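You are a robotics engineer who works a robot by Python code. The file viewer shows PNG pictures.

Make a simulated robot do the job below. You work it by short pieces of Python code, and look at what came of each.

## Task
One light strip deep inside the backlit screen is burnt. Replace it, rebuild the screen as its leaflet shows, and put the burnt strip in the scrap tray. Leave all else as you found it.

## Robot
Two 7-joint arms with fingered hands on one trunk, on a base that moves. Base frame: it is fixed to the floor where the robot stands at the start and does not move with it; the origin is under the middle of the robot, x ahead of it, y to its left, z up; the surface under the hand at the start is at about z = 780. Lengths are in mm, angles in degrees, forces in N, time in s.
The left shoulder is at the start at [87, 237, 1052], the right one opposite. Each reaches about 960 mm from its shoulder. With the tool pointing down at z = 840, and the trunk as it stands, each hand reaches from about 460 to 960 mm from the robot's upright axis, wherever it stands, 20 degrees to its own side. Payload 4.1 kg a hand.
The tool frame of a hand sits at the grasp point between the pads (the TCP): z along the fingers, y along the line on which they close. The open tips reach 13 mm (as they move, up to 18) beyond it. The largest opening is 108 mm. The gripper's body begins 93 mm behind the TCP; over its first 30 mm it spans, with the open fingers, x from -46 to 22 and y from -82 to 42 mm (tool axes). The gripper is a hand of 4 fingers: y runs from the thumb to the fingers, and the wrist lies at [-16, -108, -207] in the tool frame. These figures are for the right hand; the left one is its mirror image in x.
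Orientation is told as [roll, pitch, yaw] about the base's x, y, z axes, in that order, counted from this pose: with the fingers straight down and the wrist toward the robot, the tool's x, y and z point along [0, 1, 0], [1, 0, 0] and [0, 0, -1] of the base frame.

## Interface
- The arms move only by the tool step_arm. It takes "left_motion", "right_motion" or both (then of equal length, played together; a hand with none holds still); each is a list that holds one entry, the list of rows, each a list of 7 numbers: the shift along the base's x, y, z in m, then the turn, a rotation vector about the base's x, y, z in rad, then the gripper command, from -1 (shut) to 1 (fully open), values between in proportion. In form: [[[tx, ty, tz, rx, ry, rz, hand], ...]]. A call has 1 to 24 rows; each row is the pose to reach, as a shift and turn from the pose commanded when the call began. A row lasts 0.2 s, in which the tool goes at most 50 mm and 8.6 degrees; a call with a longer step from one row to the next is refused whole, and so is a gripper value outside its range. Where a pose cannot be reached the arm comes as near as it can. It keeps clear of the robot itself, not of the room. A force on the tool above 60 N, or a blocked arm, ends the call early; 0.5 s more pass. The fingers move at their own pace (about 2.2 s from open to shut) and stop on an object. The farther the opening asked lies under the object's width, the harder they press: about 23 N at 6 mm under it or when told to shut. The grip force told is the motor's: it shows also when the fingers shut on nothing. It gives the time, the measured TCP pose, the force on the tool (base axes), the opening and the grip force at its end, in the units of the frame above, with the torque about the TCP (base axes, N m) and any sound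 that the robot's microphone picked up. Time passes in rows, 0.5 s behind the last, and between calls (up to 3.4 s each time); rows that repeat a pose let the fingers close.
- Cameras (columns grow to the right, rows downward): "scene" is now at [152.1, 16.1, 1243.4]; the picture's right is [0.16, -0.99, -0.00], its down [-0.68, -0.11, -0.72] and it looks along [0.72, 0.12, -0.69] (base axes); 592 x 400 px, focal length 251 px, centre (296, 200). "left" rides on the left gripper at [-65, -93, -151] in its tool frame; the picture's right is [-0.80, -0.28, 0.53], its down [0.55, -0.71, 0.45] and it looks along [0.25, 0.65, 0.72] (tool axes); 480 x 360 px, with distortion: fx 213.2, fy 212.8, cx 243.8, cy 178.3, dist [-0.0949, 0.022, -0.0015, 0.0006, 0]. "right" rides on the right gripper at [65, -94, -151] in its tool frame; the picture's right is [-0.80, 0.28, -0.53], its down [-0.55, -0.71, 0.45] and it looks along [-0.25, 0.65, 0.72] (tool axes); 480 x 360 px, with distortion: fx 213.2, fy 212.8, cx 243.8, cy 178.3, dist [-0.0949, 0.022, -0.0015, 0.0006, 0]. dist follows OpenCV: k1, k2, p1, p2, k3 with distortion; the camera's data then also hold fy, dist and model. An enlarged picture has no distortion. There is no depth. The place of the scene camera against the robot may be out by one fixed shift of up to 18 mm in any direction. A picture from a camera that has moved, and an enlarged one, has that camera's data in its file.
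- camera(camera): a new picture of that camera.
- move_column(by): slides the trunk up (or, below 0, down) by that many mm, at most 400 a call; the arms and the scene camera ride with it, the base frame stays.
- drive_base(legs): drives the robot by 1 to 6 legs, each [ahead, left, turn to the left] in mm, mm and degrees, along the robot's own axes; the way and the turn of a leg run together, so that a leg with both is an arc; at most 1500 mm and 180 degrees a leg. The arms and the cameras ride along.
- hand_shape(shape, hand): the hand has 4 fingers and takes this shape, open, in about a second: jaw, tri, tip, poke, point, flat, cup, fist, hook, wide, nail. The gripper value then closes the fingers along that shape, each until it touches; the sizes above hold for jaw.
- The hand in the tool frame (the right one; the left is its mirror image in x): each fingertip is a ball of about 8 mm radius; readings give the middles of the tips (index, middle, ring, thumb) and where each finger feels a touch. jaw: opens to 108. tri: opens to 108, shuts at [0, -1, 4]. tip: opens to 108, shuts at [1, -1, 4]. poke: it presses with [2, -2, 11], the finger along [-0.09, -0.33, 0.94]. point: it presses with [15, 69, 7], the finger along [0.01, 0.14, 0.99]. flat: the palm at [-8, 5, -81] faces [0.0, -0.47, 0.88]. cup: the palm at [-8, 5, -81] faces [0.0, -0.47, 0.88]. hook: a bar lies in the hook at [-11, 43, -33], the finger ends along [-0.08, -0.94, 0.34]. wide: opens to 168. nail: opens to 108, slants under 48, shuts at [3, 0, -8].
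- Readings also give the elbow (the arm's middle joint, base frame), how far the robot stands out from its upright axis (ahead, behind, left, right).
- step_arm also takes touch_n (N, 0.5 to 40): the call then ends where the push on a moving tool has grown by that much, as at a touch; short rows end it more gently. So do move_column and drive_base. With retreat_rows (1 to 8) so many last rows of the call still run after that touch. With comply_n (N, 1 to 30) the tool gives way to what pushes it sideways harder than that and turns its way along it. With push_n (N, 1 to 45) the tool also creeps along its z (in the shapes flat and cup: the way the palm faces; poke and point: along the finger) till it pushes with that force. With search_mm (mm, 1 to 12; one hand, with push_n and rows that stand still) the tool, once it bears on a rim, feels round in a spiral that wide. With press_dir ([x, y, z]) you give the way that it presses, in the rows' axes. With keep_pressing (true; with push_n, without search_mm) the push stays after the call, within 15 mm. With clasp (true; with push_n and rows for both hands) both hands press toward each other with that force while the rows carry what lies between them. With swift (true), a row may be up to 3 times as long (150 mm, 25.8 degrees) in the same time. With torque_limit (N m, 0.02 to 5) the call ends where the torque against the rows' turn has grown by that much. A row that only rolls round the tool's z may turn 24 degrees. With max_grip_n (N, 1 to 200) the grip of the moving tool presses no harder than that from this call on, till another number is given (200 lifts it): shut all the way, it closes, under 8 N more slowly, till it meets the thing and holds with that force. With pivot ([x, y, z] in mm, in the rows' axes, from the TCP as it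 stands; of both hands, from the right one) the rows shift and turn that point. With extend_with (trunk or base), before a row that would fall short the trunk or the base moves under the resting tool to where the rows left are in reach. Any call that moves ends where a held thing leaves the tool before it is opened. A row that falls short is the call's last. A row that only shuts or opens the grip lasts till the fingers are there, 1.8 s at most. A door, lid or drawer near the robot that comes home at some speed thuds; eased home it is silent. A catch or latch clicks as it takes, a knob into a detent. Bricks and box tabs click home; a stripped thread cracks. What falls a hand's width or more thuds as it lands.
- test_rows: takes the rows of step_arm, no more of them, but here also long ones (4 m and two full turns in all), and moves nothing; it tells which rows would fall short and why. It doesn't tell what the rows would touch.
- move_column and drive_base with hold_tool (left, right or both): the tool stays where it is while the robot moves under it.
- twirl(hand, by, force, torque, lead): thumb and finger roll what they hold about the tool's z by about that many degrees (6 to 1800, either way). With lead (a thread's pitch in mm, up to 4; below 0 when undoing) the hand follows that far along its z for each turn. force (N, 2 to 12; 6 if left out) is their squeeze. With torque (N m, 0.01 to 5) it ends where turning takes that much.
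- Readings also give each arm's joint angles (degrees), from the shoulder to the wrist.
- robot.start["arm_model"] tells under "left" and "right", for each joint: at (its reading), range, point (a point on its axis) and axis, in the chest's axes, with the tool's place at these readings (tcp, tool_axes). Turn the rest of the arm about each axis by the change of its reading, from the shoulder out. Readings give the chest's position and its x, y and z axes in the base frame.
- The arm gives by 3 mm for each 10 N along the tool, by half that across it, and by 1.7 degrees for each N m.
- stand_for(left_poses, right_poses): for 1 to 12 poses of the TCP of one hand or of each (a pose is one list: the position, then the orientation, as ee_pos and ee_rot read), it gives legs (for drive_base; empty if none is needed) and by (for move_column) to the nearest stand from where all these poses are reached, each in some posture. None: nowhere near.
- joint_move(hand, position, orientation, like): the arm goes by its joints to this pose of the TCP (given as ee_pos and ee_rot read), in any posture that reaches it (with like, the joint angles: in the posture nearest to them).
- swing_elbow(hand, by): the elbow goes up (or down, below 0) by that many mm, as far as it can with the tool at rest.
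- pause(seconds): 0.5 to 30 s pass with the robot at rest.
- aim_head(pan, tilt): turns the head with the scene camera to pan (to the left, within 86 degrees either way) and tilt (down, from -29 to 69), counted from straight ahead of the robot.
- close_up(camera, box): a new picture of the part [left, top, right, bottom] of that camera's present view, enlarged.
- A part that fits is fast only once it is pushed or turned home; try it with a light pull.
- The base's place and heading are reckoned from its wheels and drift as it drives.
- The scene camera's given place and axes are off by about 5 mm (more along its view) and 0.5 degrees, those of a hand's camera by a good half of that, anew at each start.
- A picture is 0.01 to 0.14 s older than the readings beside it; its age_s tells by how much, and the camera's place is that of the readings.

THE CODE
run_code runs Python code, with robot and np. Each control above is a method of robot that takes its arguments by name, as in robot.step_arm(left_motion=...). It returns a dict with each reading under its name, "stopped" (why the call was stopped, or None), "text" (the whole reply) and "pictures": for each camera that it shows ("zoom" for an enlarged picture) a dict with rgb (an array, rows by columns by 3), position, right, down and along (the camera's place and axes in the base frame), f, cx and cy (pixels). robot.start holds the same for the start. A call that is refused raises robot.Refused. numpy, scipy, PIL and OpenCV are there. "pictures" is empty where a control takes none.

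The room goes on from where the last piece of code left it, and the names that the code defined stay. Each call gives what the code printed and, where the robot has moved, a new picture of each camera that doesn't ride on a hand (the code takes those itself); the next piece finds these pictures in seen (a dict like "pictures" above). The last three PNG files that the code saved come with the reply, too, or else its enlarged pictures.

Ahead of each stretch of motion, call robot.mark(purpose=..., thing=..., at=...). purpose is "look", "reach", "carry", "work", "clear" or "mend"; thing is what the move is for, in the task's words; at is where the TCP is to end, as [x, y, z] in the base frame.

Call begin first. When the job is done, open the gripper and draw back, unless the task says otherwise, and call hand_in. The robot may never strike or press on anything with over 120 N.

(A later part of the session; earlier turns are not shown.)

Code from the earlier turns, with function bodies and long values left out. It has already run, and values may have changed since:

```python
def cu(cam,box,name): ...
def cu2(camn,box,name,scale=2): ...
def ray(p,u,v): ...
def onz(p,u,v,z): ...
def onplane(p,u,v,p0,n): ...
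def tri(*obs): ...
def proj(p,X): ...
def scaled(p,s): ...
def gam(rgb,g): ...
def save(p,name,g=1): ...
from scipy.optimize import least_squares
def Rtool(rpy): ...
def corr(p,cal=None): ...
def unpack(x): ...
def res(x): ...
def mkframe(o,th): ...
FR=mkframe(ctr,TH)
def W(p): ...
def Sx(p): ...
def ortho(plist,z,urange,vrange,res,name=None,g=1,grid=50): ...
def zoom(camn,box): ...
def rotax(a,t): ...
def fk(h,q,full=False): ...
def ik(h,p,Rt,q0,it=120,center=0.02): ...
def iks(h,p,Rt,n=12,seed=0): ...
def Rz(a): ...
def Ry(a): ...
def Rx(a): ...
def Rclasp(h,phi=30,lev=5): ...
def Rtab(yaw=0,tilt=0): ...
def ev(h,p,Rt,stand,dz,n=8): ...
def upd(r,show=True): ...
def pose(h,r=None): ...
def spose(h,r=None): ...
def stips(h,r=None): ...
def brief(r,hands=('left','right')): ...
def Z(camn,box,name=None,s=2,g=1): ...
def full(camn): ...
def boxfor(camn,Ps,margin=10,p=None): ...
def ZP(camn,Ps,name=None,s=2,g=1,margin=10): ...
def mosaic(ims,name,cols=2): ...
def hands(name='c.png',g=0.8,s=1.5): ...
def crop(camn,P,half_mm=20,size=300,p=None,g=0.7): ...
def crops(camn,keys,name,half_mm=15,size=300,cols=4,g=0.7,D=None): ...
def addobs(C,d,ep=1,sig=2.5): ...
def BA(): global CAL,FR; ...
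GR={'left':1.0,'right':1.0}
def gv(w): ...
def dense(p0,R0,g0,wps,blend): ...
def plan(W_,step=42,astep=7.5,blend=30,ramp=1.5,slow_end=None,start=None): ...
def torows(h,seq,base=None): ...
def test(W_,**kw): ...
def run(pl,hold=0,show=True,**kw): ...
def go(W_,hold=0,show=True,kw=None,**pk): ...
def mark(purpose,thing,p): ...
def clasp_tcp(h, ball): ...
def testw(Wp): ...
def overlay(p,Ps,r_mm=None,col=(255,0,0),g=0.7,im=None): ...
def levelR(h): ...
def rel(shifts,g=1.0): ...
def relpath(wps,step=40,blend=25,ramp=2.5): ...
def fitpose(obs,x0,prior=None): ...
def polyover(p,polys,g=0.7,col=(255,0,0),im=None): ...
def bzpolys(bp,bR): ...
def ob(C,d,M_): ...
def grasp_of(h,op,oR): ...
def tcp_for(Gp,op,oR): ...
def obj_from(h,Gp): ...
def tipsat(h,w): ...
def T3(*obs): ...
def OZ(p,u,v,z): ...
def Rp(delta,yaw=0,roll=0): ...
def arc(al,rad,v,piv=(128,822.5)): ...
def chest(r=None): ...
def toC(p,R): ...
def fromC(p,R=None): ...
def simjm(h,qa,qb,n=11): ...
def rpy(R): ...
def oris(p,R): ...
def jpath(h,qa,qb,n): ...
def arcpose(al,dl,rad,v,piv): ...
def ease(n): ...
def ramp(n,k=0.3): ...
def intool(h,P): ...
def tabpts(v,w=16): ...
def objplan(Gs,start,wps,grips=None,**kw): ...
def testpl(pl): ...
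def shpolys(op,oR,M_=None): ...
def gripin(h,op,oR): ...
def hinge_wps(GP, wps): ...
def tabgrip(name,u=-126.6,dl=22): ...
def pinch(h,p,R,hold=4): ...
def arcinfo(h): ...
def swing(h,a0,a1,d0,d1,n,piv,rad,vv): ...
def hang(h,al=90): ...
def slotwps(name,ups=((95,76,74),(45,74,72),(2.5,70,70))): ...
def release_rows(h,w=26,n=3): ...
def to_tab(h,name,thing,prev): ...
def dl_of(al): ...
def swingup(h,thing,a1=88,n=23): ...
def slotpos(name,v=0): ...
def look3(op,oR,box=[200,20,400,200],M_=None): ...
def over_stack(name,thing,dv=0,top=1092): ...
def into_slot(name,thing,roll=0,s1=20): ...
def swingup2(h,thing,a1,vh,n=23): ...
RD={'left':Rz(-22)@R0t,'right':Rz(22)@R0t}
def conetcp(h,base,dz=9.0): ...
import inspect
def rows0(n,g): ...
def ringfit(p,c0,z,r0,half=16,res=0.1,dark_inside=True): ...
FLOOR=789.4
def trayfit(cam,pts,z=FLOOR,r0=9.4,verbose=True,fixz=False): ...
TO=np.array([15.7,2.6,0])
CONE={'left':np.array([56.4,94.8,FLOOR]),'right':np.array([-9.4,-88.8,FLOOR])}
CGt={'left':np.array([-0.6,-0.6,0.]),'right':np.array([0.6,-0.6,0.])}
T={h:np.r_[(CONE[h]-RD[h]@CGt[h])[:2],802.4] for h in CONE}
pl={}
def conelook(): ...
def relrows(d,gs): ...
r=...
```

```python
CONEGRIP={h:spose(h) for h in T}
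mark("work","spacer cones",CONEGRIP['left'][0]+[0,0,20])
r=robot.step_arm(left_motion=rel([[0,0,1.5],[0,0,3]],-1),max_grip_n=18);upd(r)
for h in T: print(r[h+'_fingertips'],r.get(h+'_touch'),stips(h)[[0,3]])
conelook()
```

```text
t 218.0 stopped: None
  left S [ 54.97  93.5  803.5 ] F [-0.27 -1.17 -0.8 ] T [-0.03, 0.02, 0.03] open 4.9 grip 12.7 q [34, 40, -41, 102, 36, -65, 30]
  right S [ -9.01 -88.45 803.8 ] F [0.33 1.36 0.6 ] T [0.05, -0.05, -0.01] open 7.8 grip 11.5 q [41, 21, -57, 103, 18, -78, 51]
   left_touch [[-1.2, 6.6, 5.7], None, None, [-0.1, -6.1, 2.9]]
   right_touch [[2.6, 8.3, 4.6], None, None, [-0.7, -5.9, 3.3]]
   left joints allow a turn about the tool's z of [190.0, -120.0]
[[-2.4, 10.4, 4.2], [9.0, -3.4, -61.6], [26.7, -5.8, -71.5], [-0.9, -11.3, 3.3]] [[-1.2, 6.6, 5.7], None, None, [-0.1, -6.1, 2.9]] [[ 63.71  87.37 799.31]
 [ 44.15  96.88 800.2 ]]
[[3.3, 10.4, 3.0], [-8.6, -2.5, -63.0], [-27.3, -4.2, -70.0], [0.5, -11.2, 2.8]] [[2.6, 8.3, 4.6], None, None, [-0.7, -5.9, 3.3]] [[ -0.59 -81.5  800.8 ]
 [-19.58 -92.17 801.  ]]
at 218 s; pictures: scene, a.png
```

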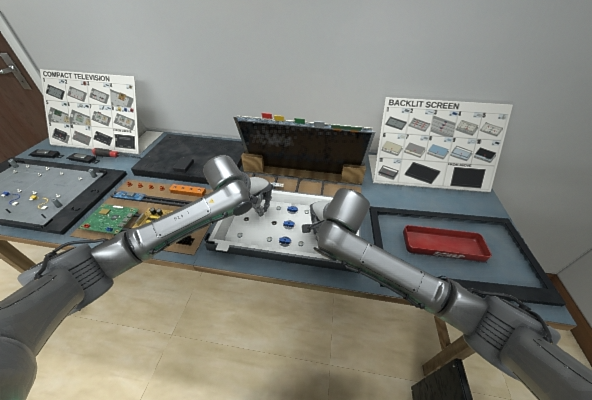

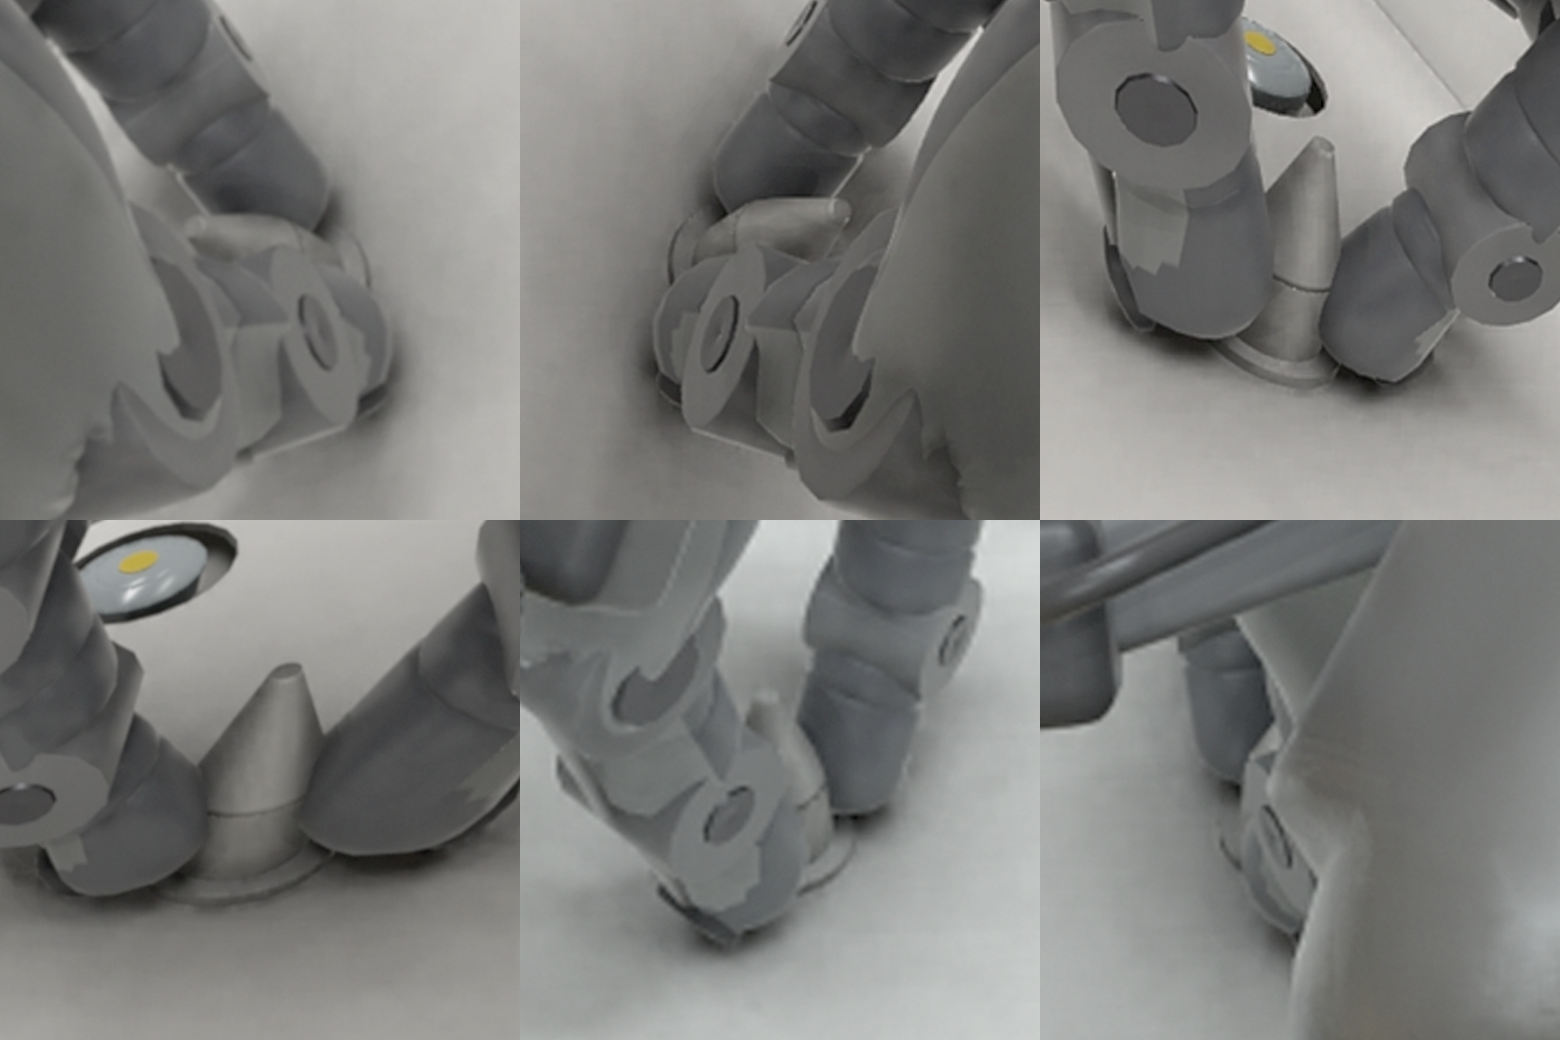

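```python
r=robot.step_arm(left_motion=rel([[0,0,2],[0,0,4]],-1));upd(r)
for h in T: print(r[h+'_fingertips'],r.get(h+'_touch'),stips(h)[[0,3]])
conelook()
```

```text
t 218.9 stopped: None
  left S [ 57.06  93.14 811.4 ] F [-0.24 -1.39  2.7 ] T [-0.01, -0.03, -0.01] open 3.5 grip 17.9 q [35, 41, -41, 102, 36, -66, 30]
  right S [-10.06 -87.79 804.2 ] F [-0.22  2.59 -0.4 ] T [0.02, 0.0, 0.06] open 8.0 grip 13.5 q [41, 21, -57, 103, 18, -78, 51]
   right_touch [[-0.4, 6.3, 4.3], None, None, [0.4, -4.4, 2.9]]
   left joints allow a turn about the tool's z of [190.0, -120.0]
   heard pop
[[-3.0, 2.7, 2.0], [9.4, -2.4, -63.5], [27.2, -5.5, -70.6], [-2.0, -5.4, 1.0]] None [[ 58.46  89.35 809.4 ]
 [ 51.31  93.3  810.38]]
[[1.3, 11.2, 3.9], [-8.6, -0.7, -62.8], [-27.9, -4.9, -70.4], [0.5, -11.2, 2.8]] [[-0.4, 6.3, 4.3], None, None, [0.4, -4.4, 2.9]] [[ -0.16 -82.4  800.3 ]
 [-20.63 -91.51 801.4 ]]
at 219 s; pictures: scene, a.png
```

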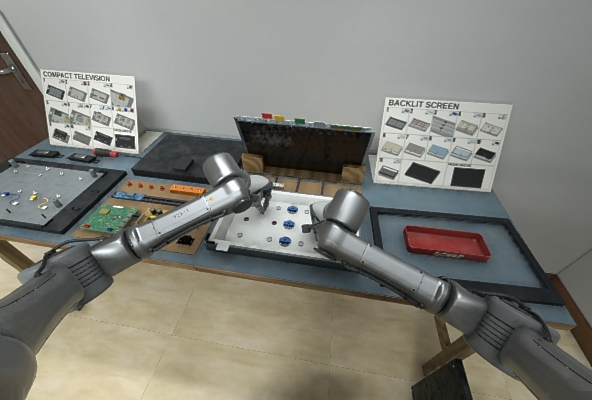

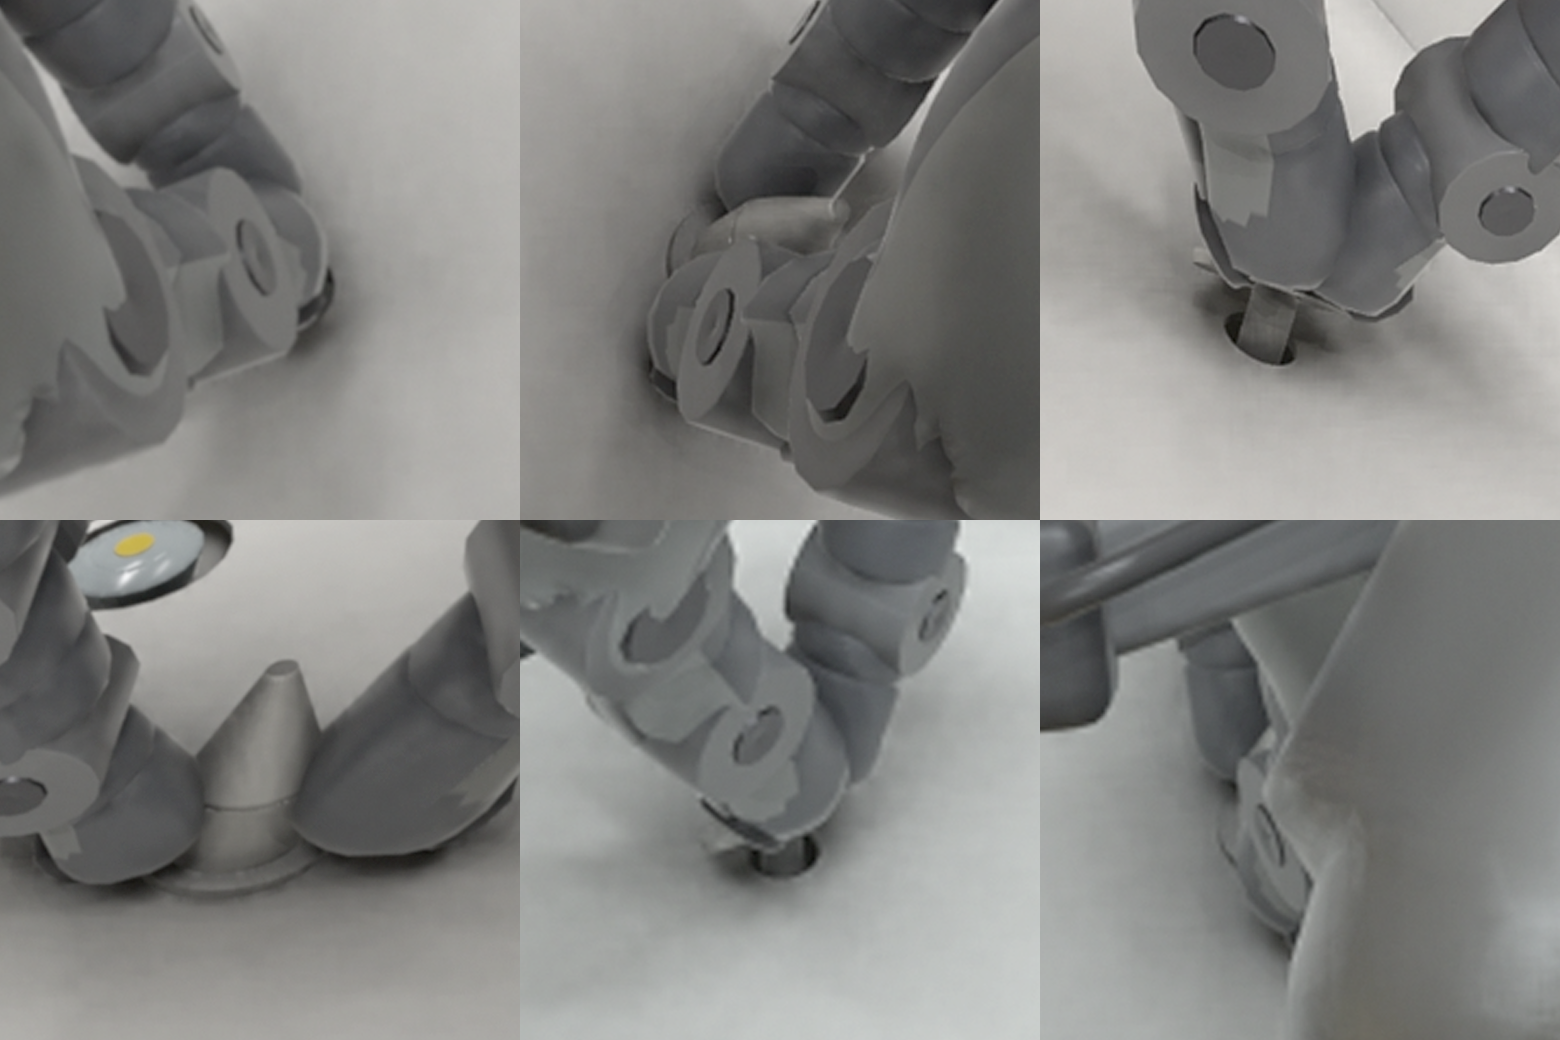

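```python
a=Z('scene',[200,170,380,285],'a.png',s=2.6,g=0.9)
hands('c.png',g=0.9,s=2)
ims=[]
for cam in ('left','right','scene'):
    o=crop(cam,CONE['left']+[0,0,8],45,640);ims.append(gam(o['rgb'],0.9))
mosaic(ims,'b.png',3)
```

```text
at 219 s; pictures: a.png, c.png, b.png
```

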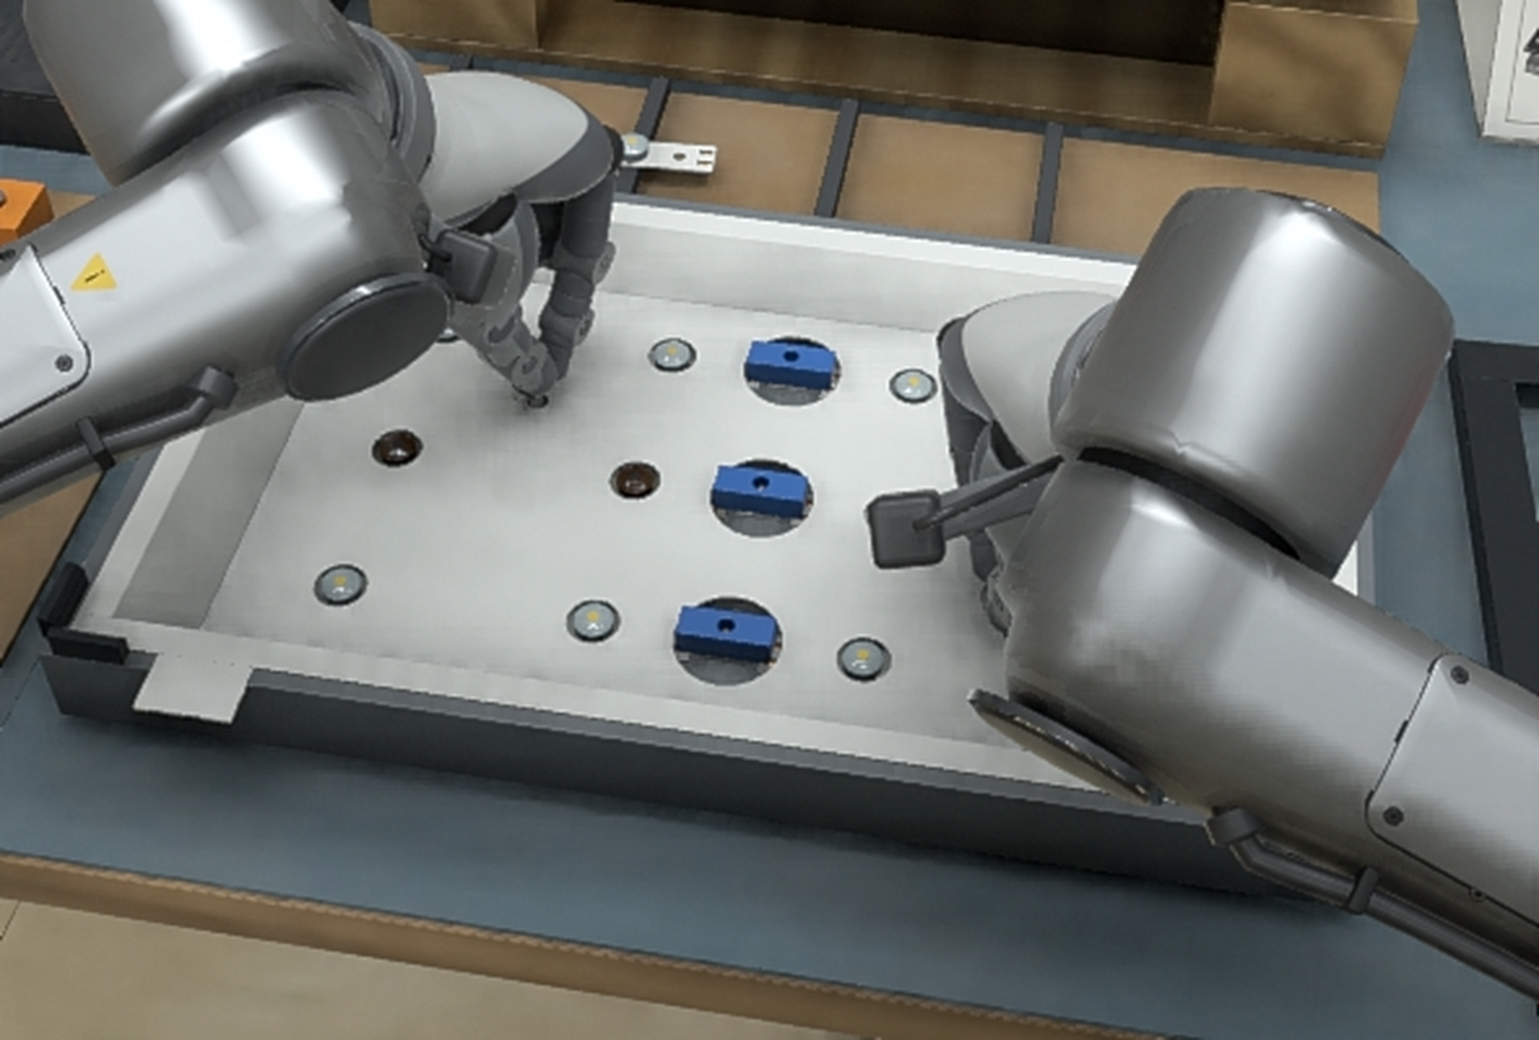

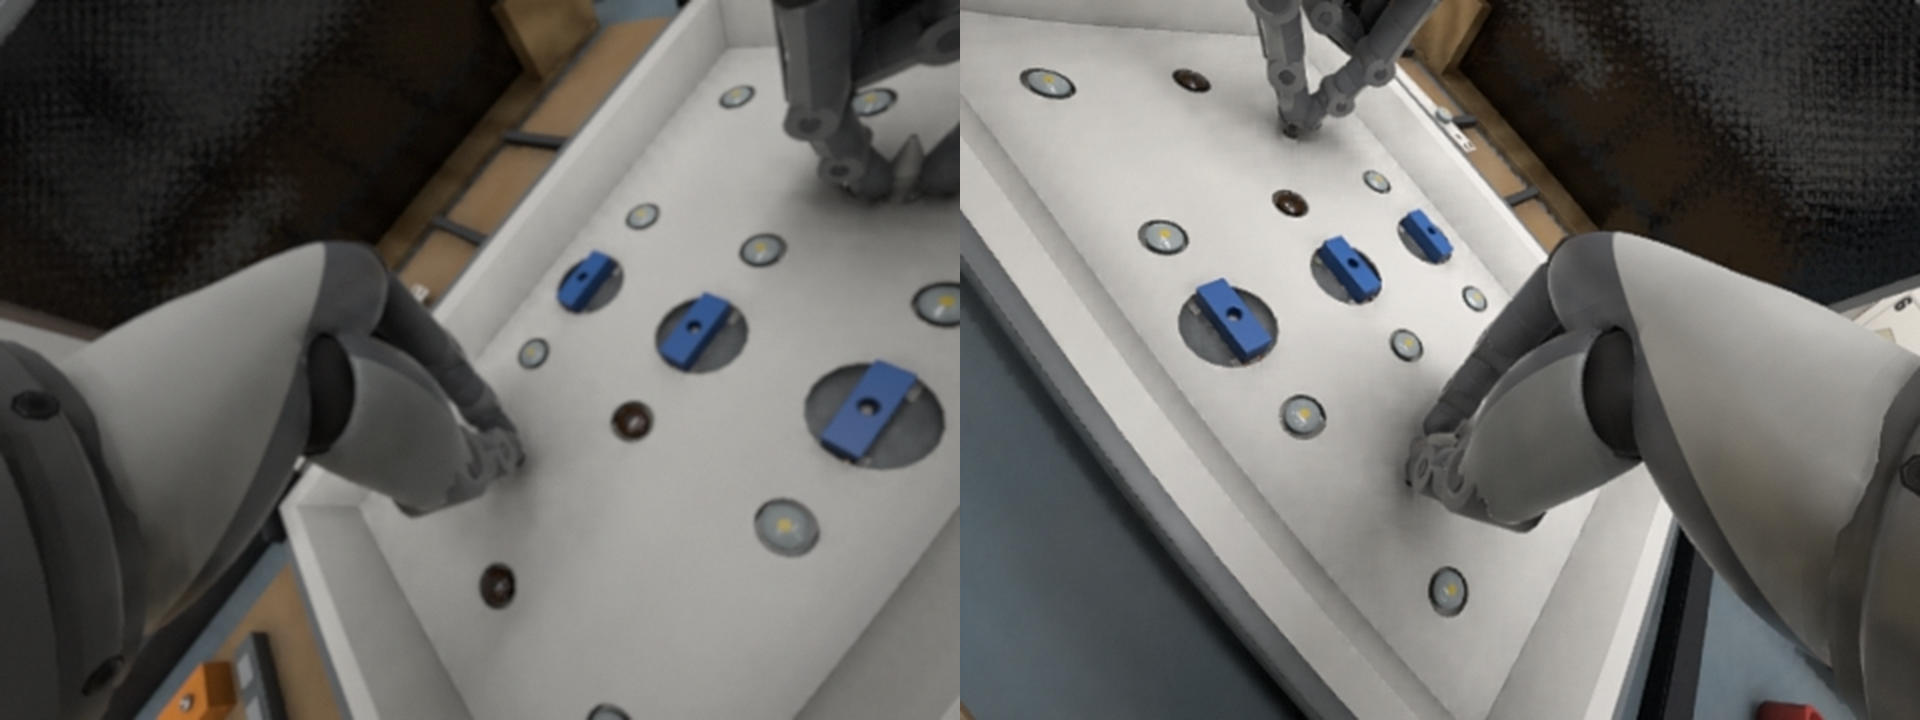

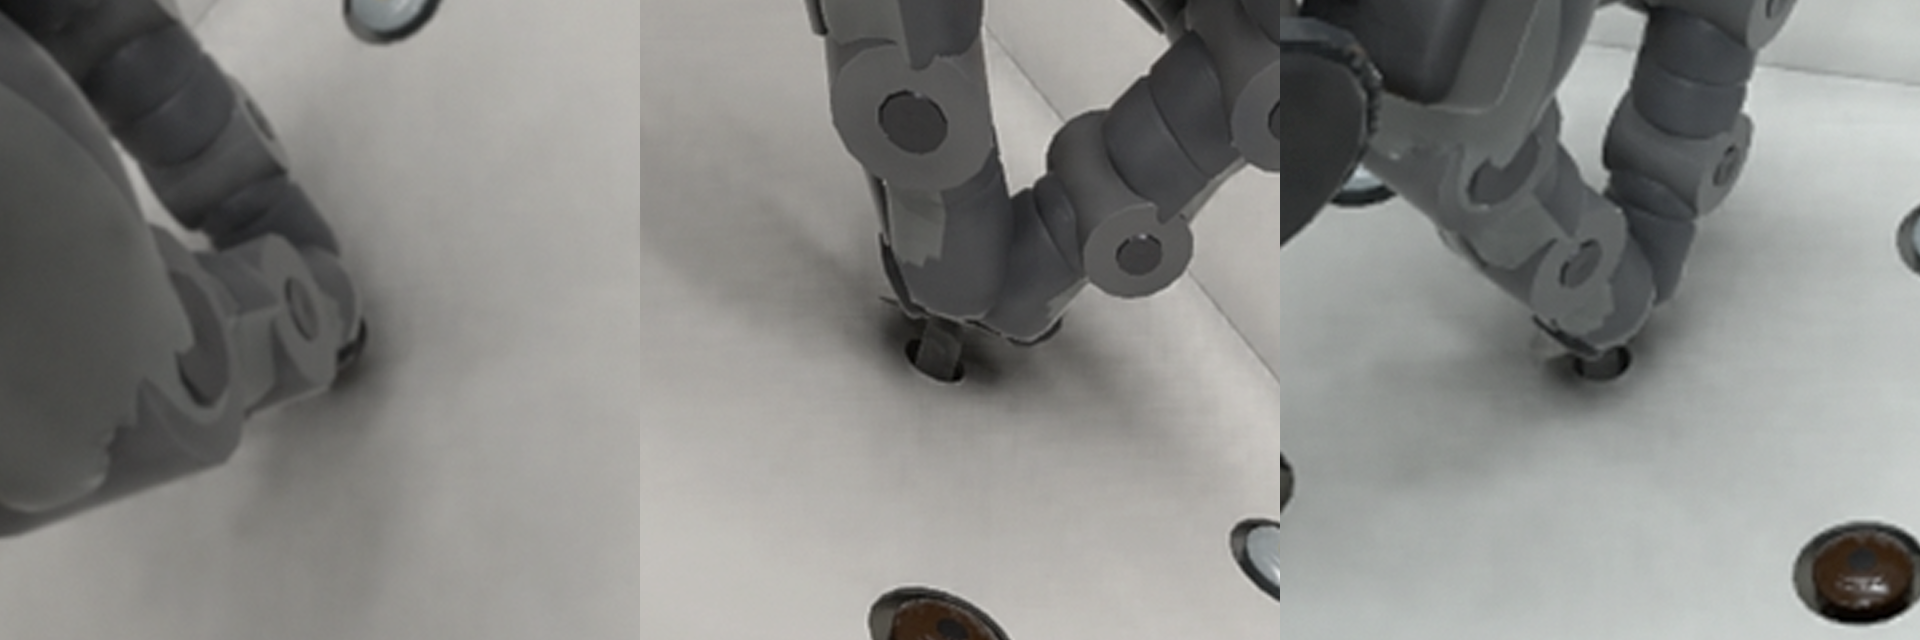

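```python
ims=[]
for cam in ('left','right','scene'):
    o=crop(cam,CONE['left']+[3,8,8],20,640);im=o['rgb'].astype(float);lo,hi=np.percentile(im,[1,99]);ims.append(gam(np.clip((im-lo)/(hi-lo)*255,0,255).astype(np.uint8),0.8));globals()['o_'+cam]=o
mosaic(ims,'b.png',3)
```

```text
at 219 s; pictures: b.png
```

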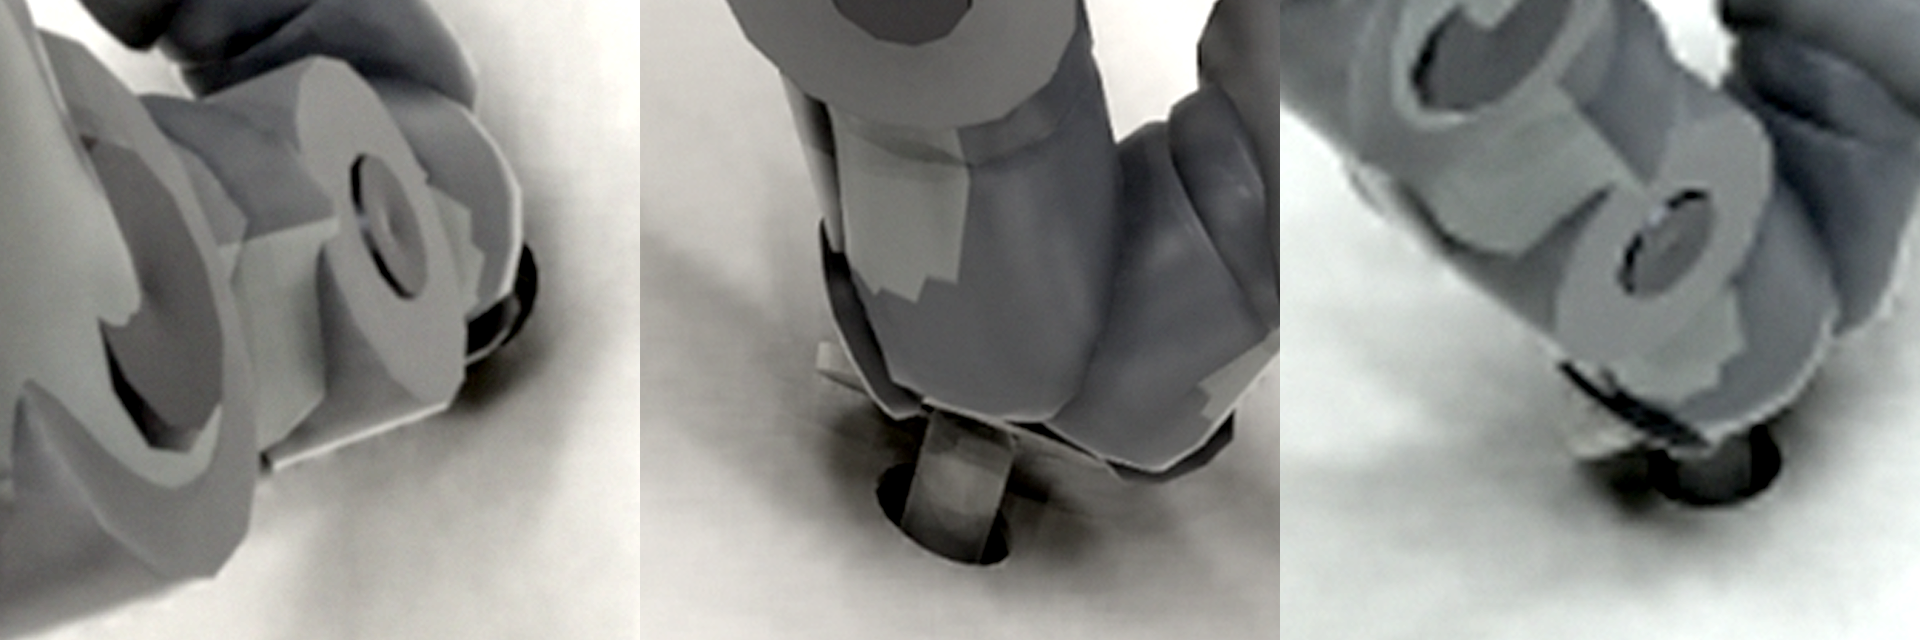

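```python
p,R=spose('left')
mark("mend","spacer cone",p+[0,0,32])
r=robot.step_arm(left_motion=[[[*(FR['R']@np.array(d)/1000).tolist(),0,0,0,g] for d,g in [([0,-0.5,2.],-1),([0,-1.5,6.],-1),([0,-2,12.],-1),([0,-2,20.],gv(8)),([0,0,28.],gv(18)),([0,2,32.],gv(28))]]]);upd(r);GR['left']=gv(28)
ims=[];C={}
for cam in ('left','right','scene'):
    o=crop(cam,CONE['left']+[3,8,8],32,640);im=o['rgb'].astype(float);lo,hi=np.percentile(im,[1,99]);ims.append(gam(np.clip((im-lo)/(hi-lo)*255,0,255).astype(np.uint8),1.2));C[cam]=o
mosaic(ims,'b.png',3);print(r['right_fingertips'],r.get('right_touch'))
```

```text
t 220.6 stopped: None
  left S [ 56.98  95.48 840.5 ] F [ 0.26 -1.14 -0.3 ] T [-0.0, -0.01, -0.04] open 24.6 grip 0.1 q [36, 42, -40, 104, 38, -69, 30]
  right S [ -9.96 -87.82 804.1 ] F [0.6  3.17 0.  ] T [0.01, 0.02, 0.04] open 9.1 grip 14.9 q [41, 21, -57, 103, 18, -78, 51]
   right_touch [[-0.2, 7.4, 4.4], None, None, [0.2, -6.4, 3.0]]
   left joints allow a turn about the tool's z of [190.0, -80.0]
[[0.4, 10.3, 3.8], [-8.6, -0.7, -62.8], [-27.9, -4.9, -70.4], [0.5, -11.2, 2.8]] [[-0.2, 7.4, 4.4], None, None, [0.2, -6.4, 3.0]]
at 221 s; pictures: scene, b.png
```

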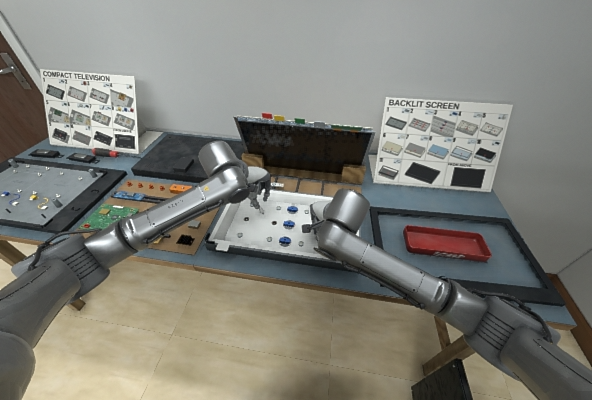

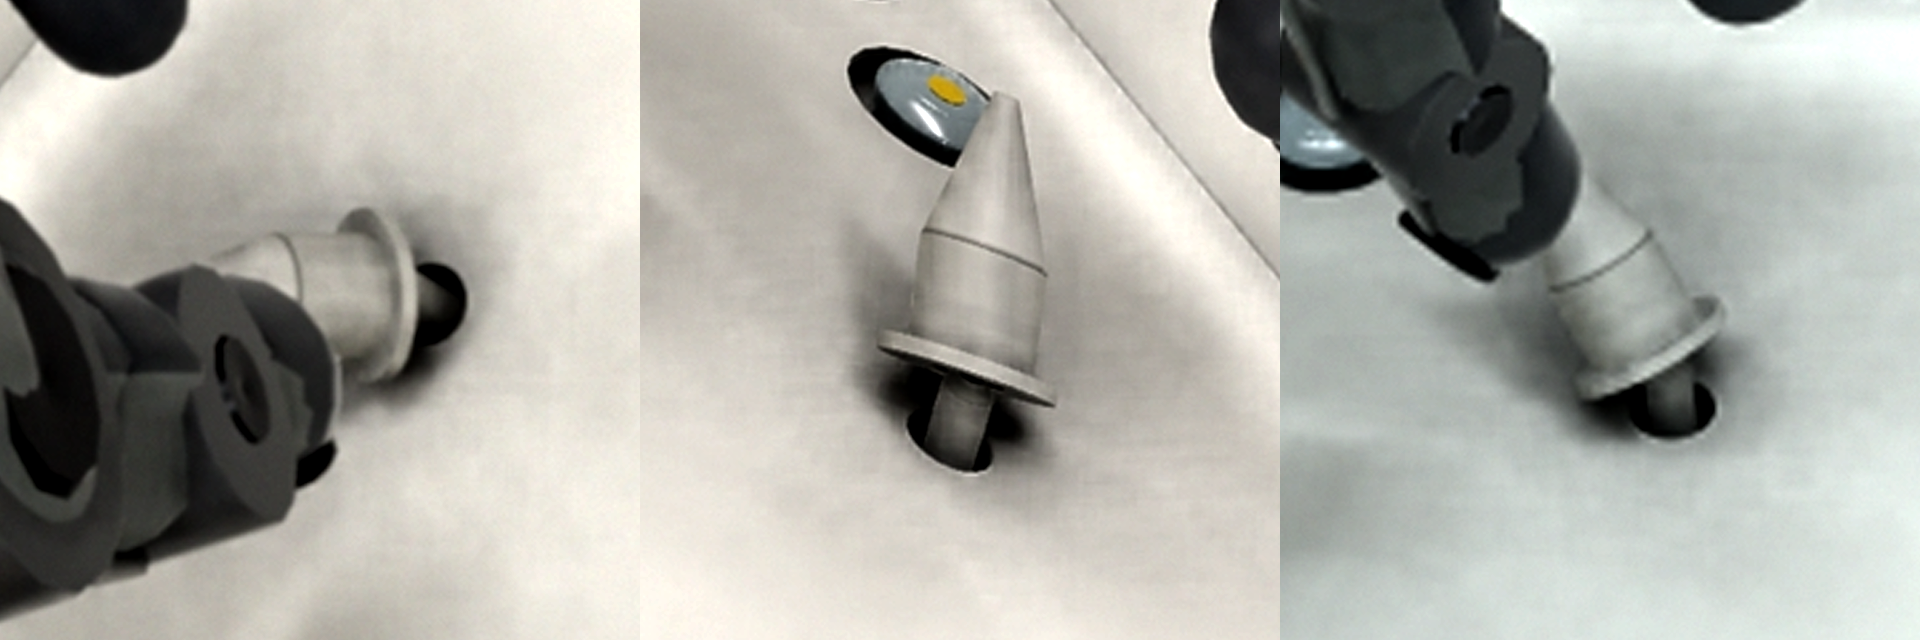

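```python
fl,e1=T3((C['right'],967-640,368),(C['scene'],1651-1280,348),(C['left'],377,294));se,e2=T3((C['right'],985-640,253),(C['scene'],1600-1280,261))
print(fl,e1,se,e2,np.linalg.norm(se-fl),(se-fl)/np.linalg.norm(se-fl))
fl2,e1=T3((C['right'],967-640,368),(C['scene'],1651-1280,348));print(fl2,e1,(se-fl2)/np.linalg.norm(se-fl2),np.linalg.norm(se-fl2))
```

```text
[ 56.21  96.92 797.34] [0.4, 0.3, 0.1] [ 59.7  102.3  805.36] [0.2, 0.2] 10.272537774171159 [0.34 0.52 0.78]
[ 55.97  96.76 797.54] [0.3, 0.3] [0.36 0.54 0.76] 10.287270782970243
at 221 s; pictures: none, as the robot has not moved
```

```python
p,R=spose('right');CONEGRIP['right']=(p,R)
mark("work","spacer cone",p+[0,0,16])
r=robot.step_arm(right_motion=rel([[-0.4,1.0,0],[-0.4,1.2,0],[-0.4,1.2,1.5],[-0.4,1.2,3],[-0.4,1.2,4.5]],-1),max_grip_n=9);upd(r)
print(r['right_fingertips'],r.get('right_touch'))
def look2(h,P,half=30,name='b.png',g=0.8):
    ims=[];C={}
    for cam in ('left','right','scene'):
        o=crop(cam,np.array(P,float),half,640)
        if o is None: ims.append(np.zeros((640,640,3),np.uint8));continue
        ims.append(gam(o['rgb'],g));C[cam]=o
    mosaic(ims,name,3);return C
C=look2('right',CONE['right']+[0,0,12])
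```

```text
t 222.1 stopped: None
  left S [ 57.95  96.22 840.7 ] F [ 0.25  0.13 -0.5 ] T [0.02, 0.0, -0.01] open 27.7 grip 0.1 q [36, 42, -39, 105, 38, -69, 30]
  right S [-10.06 -87.16 805.7 ] F [ 0.93  2.22 -3.9 ] T [0.01, 0.02, -0.01] open 9.7 grip 8.6 q [41, 21, -57, 103, 18, -79, 51]
   right_touch [[-0.8, 6.0, 4.6], None, None, [0.0, -5.6, 3.1]]
   right joints allow a turn about the tool's z of [70.0, -210.0]
[[1.0, 10.3, 4.2], [-8.6, -0.7, -62.8], [-25.9, -4.3, -70.1], [1.4, -11.9, 2.8]] [[-0.8, 6.0, 4.6], None, None, [0.0, -5.6, 3.1]]
at 222 s; pictures: scene, b.png
```

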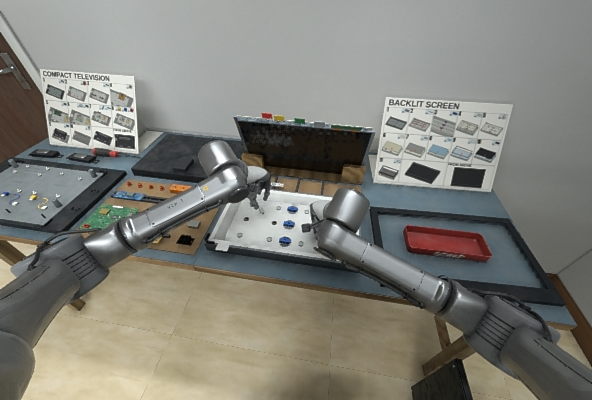

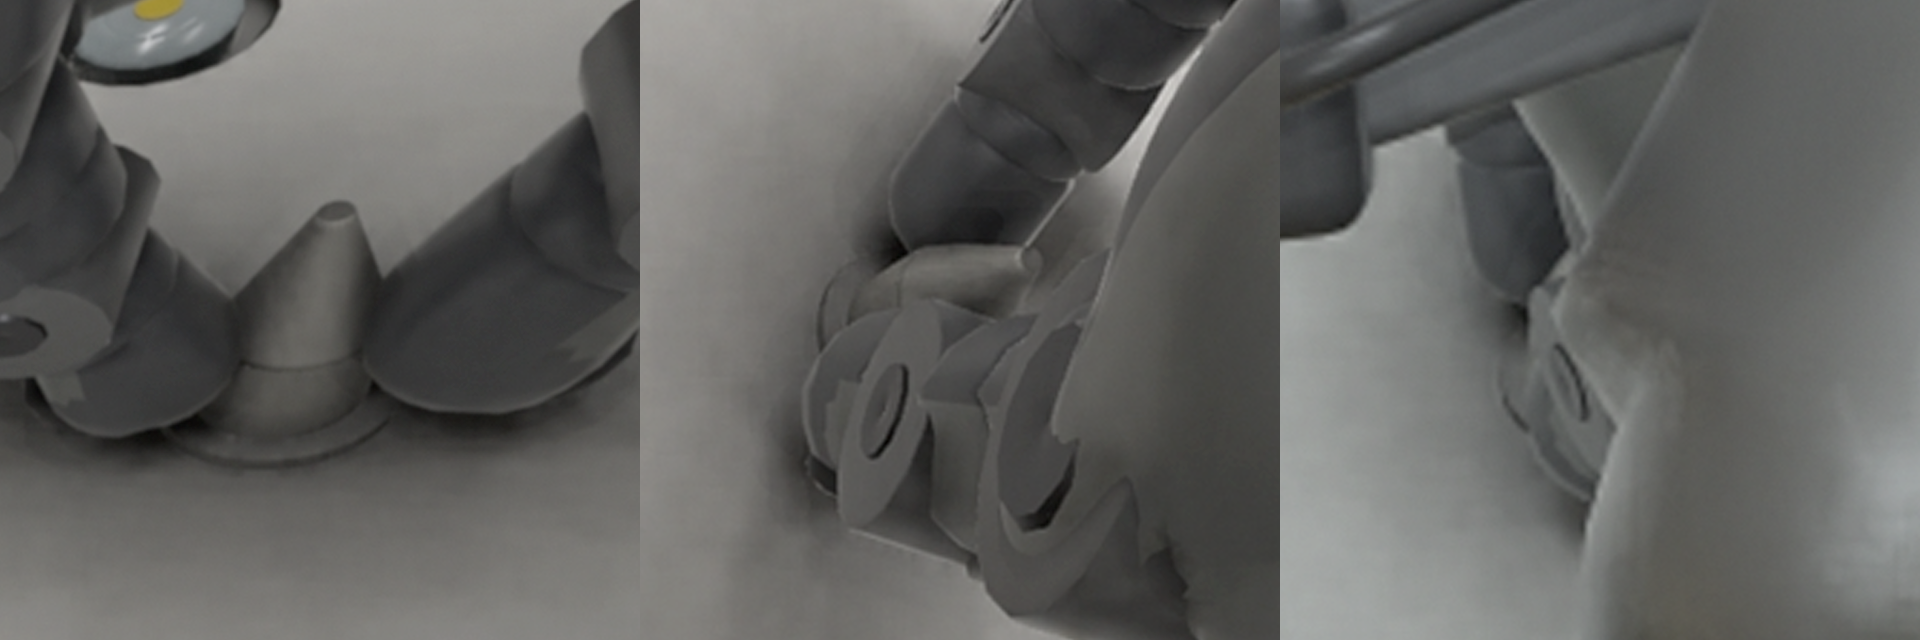

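```python
r=robot.step_arm(right_motion=rel([[0.3,0.8,1],[0.3,1.0,2]],-1),max_grip_n=10);upd(r)
print(r['right_fingertips'],r.get('right_touch'))
C=look2('right',CONE['right']+[0,0,12])
```

```text
t 223.0 stopped: None
  left S [ 57.79  96.06 840.7 ] F [-0.48  0.47  0.1 ] T [0.01, -0.0, -0.02] open 27.7 grip 0.1 q [36, 42, -39, 104, 38, -69, 30]
  right S [ -9.   -86.45 808.3 ] F [-0.51  0.37 -1.3 ] T [0.01, -0.01, 0.02] open 8.4 grip 4.3 q [42, 20, -57, 103, 18, -79, 51]
   right_touch [[-0.1, 4.0, 5.8], None, None, [-0.7, -4.9, 3.9]]
   right joints allow a turn about the tool's z of [70.0, -210.0]
[[1.9, 9.3, 3.3], [-9.0, -2.9, -63.5], [-27.0, -3.9, -71.1], [1.2, -10.4, 1.4]] [[-0.1, 4.0, 5.8], None, None, [-0.7, -4.9, 3.9]]
at 223 s; pictures: scene, b.png
```

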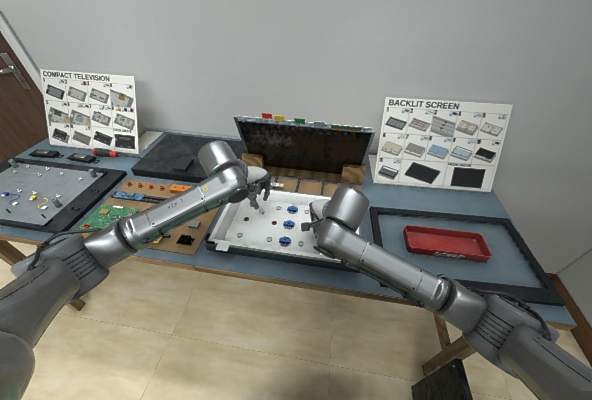

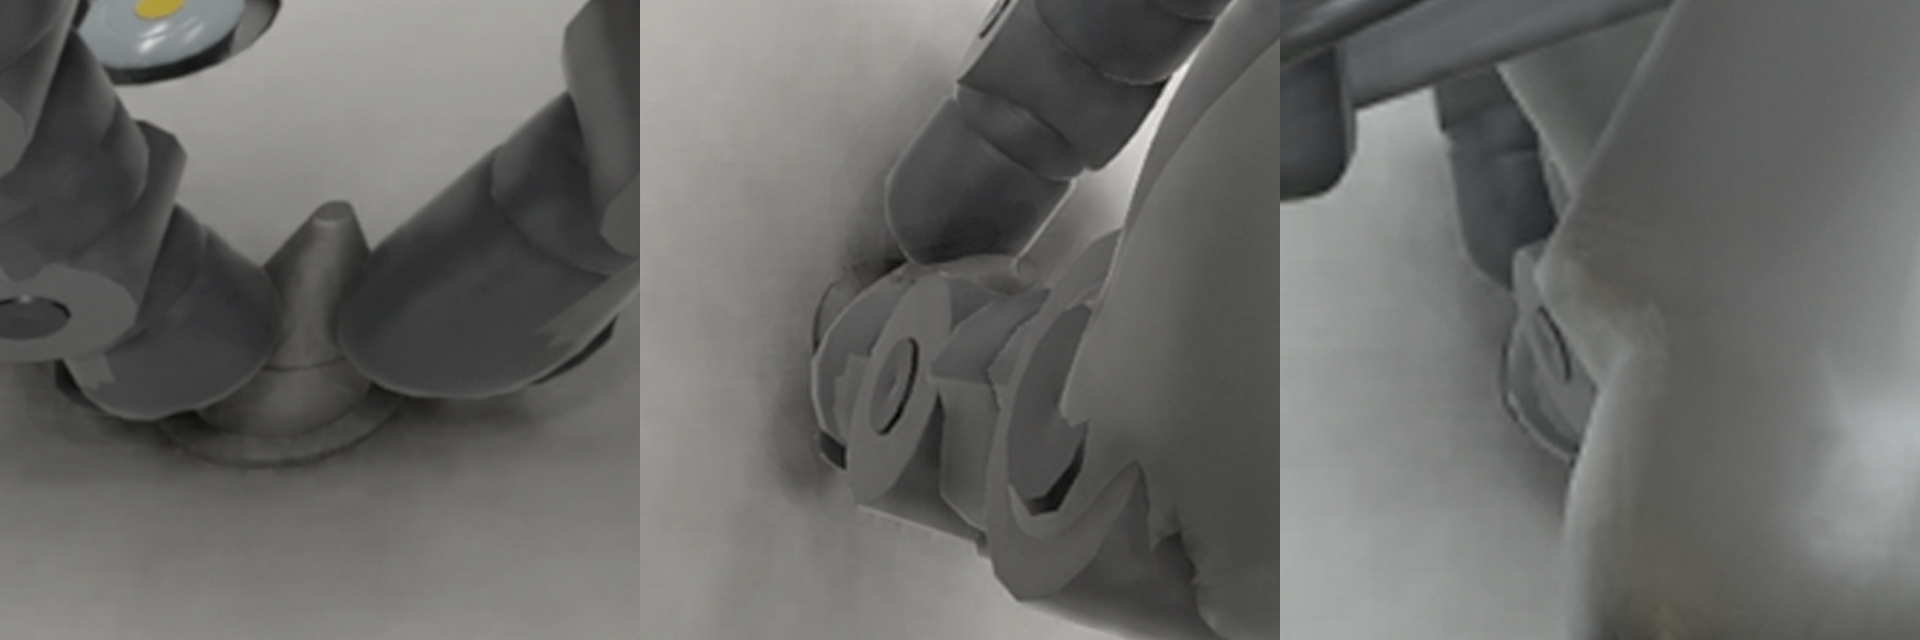

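```python
a=np.array([0.35,0.53,0.77]);a/=np.linalg.norm(a);base=np.array([56.1,96.85,797.45])-0.75*a
y=np.array([a[1],-a[0],0]);y/=np.linalg.norm(y);z=-a;x=np.cross(y,z);RL=np.stack([x,y,z],1);print(RL,np.linalg.det(RL))
PC=np.array([-1.0,-0.5,3.6])  # pinch centre in left tool
gl=base+a*8.0-RL@PC;print(gl)
pre=gl+a*24
TR_=np.array([-7.7,-90.1,802.8])
pr,Rr=spose('right')
Wp={'left':[(pre,RL,gv(26))],'right':[(np.r_[TR_[:2],pr[2]],RD['right'],gv(22))]}
testw({'left':[(pre,RL,gv(26)),(gl,RL,gv(26))]})
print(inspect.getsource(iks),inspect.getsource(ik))
```

```text
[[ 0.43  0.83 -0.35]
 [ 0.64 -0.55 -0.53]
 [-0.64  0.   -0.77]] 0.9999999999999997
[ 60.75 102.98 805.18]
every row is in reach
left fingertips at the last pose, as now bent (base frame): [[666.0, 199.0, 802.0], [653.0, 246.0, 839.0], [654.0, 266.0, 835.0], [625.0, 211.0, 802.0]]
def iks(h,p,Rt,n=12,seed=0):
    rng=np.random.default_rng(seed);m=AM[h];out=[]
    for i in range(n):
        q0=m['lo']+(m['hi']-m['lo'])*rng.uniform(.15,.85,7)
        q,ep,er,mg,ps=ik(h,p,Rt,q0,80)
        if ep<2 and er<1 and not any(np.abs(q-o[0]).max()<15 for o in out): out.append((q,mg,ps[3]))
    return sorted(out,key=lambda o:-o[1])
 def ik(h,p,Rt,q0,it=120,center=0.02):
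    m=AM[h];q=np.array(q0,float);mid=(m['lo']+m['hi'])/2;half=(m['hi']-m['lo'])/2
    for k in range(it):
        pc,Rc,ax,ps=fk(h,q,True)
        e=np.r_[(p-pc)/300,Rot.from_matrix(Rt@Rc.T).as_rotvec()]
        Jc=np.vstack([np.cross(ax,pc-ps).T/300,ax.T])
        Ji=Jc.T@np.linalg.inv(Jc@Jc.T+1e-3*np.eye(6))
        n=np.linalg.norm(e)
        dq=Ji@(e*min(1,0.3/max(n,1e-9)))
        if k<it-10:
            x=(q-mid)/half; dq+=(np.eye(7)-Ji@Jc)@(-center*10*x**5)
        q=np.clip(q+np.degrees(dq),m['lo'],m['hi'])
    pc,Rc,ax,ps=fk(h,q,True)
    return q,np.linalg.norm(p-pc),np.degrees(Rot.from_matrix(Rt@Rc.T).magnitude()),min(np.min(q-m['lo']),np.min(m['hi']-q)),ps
at 223 s; pictures: scene
```

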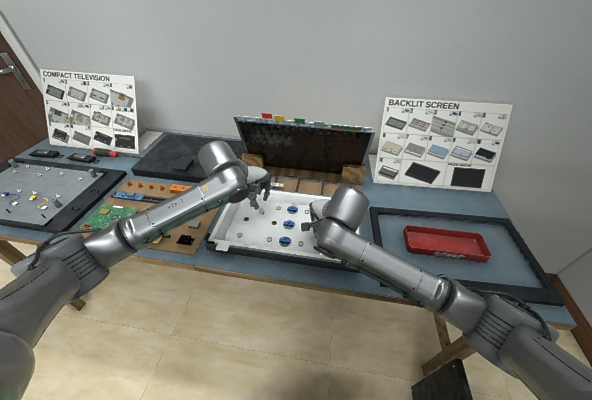

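```python
mark("mend","spacer cones",gl)
pl=plan({'left':[(pre,RL,gv(26)),(gl+a*3,RL,gv(24))]},step=14,astep=6,blend=8,ramp=2)
n=len(pl['left']);print(n)
seq=[]
for i in range(n):
    s=np.clip((i-3)/(n-5),0,1);s=s*s*(3-2*s);s2=np.clip((i-1)/4,0,1)
    seq.append((np.r_[(pr+(TR_-pr)*s2)[:2],pr[2]+(TR_[2]-pr[2])*s],RD['right'],gv(21)))
pl['right']=seq
r=run(pl,hold=1,max_grip_n=17)
for h in T: print(r[h+'_fingertips'],stips(h)[[0,3]])
print('cone in left tool',intool('left',base+a*8),'right',intool('right',[-8.6,-89.1,800]))
C=look2('left',base+a*10,30);C2=look2('right',CONE['right']+[0,0,12],name='c.png')
```

```text
11
t 225.9 stopped: None
  left S [ 61.5  104.95 806.  ] F [ 0.56  0.45 -0.1 ] T [0.01, 0.02, 0.05] open 22.9 grip 0.0 q [39, 39, -26, 73, 93, -68, -7]
  right S [ -9.23 -88.8  804.1 ] F [ 0.38 -0.12  0.2 ] T [-0.0, -0.01, -0.05] open 18.3 grip 0.1 q [41, 21, -57, 103, 18, -79, 51]
   left joints allow a turn about the tool's z of [40.0, -140.0]
   right joints allow a turn about the tool's z of [70.0, -210.0]
   err left [-0.3   0.38 -1.5 ] [0.01, -0.01, 0.18]
   err right [-1.53  1.3   1.3 ] [0.0, 0.0, -0.16]
[[0.0, 19.5, 5.5], [10.6, -4.0, -50.4], [26.9, -7.1, -58.6], [0.8, -20.8, 3.2]] [[ 75.88  91.33 801.76]
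 [ 43.33 115.17 803.02]]
[[0.0, 18.5, 4.8], [-9.0, -4.3, -51.1], [-26.7, -6.9, -60.5], [0.4, -18.9, 3.0]] [[  7.95 -81.91 799.3 ]
 [-26.92 -95.46 801.1 ]]
cone in left tool [-2.07 -0.06  5.54] right [-0.52  0.47  4.1 ]
at 226 s; pictures: scene, b.png, c.png
```

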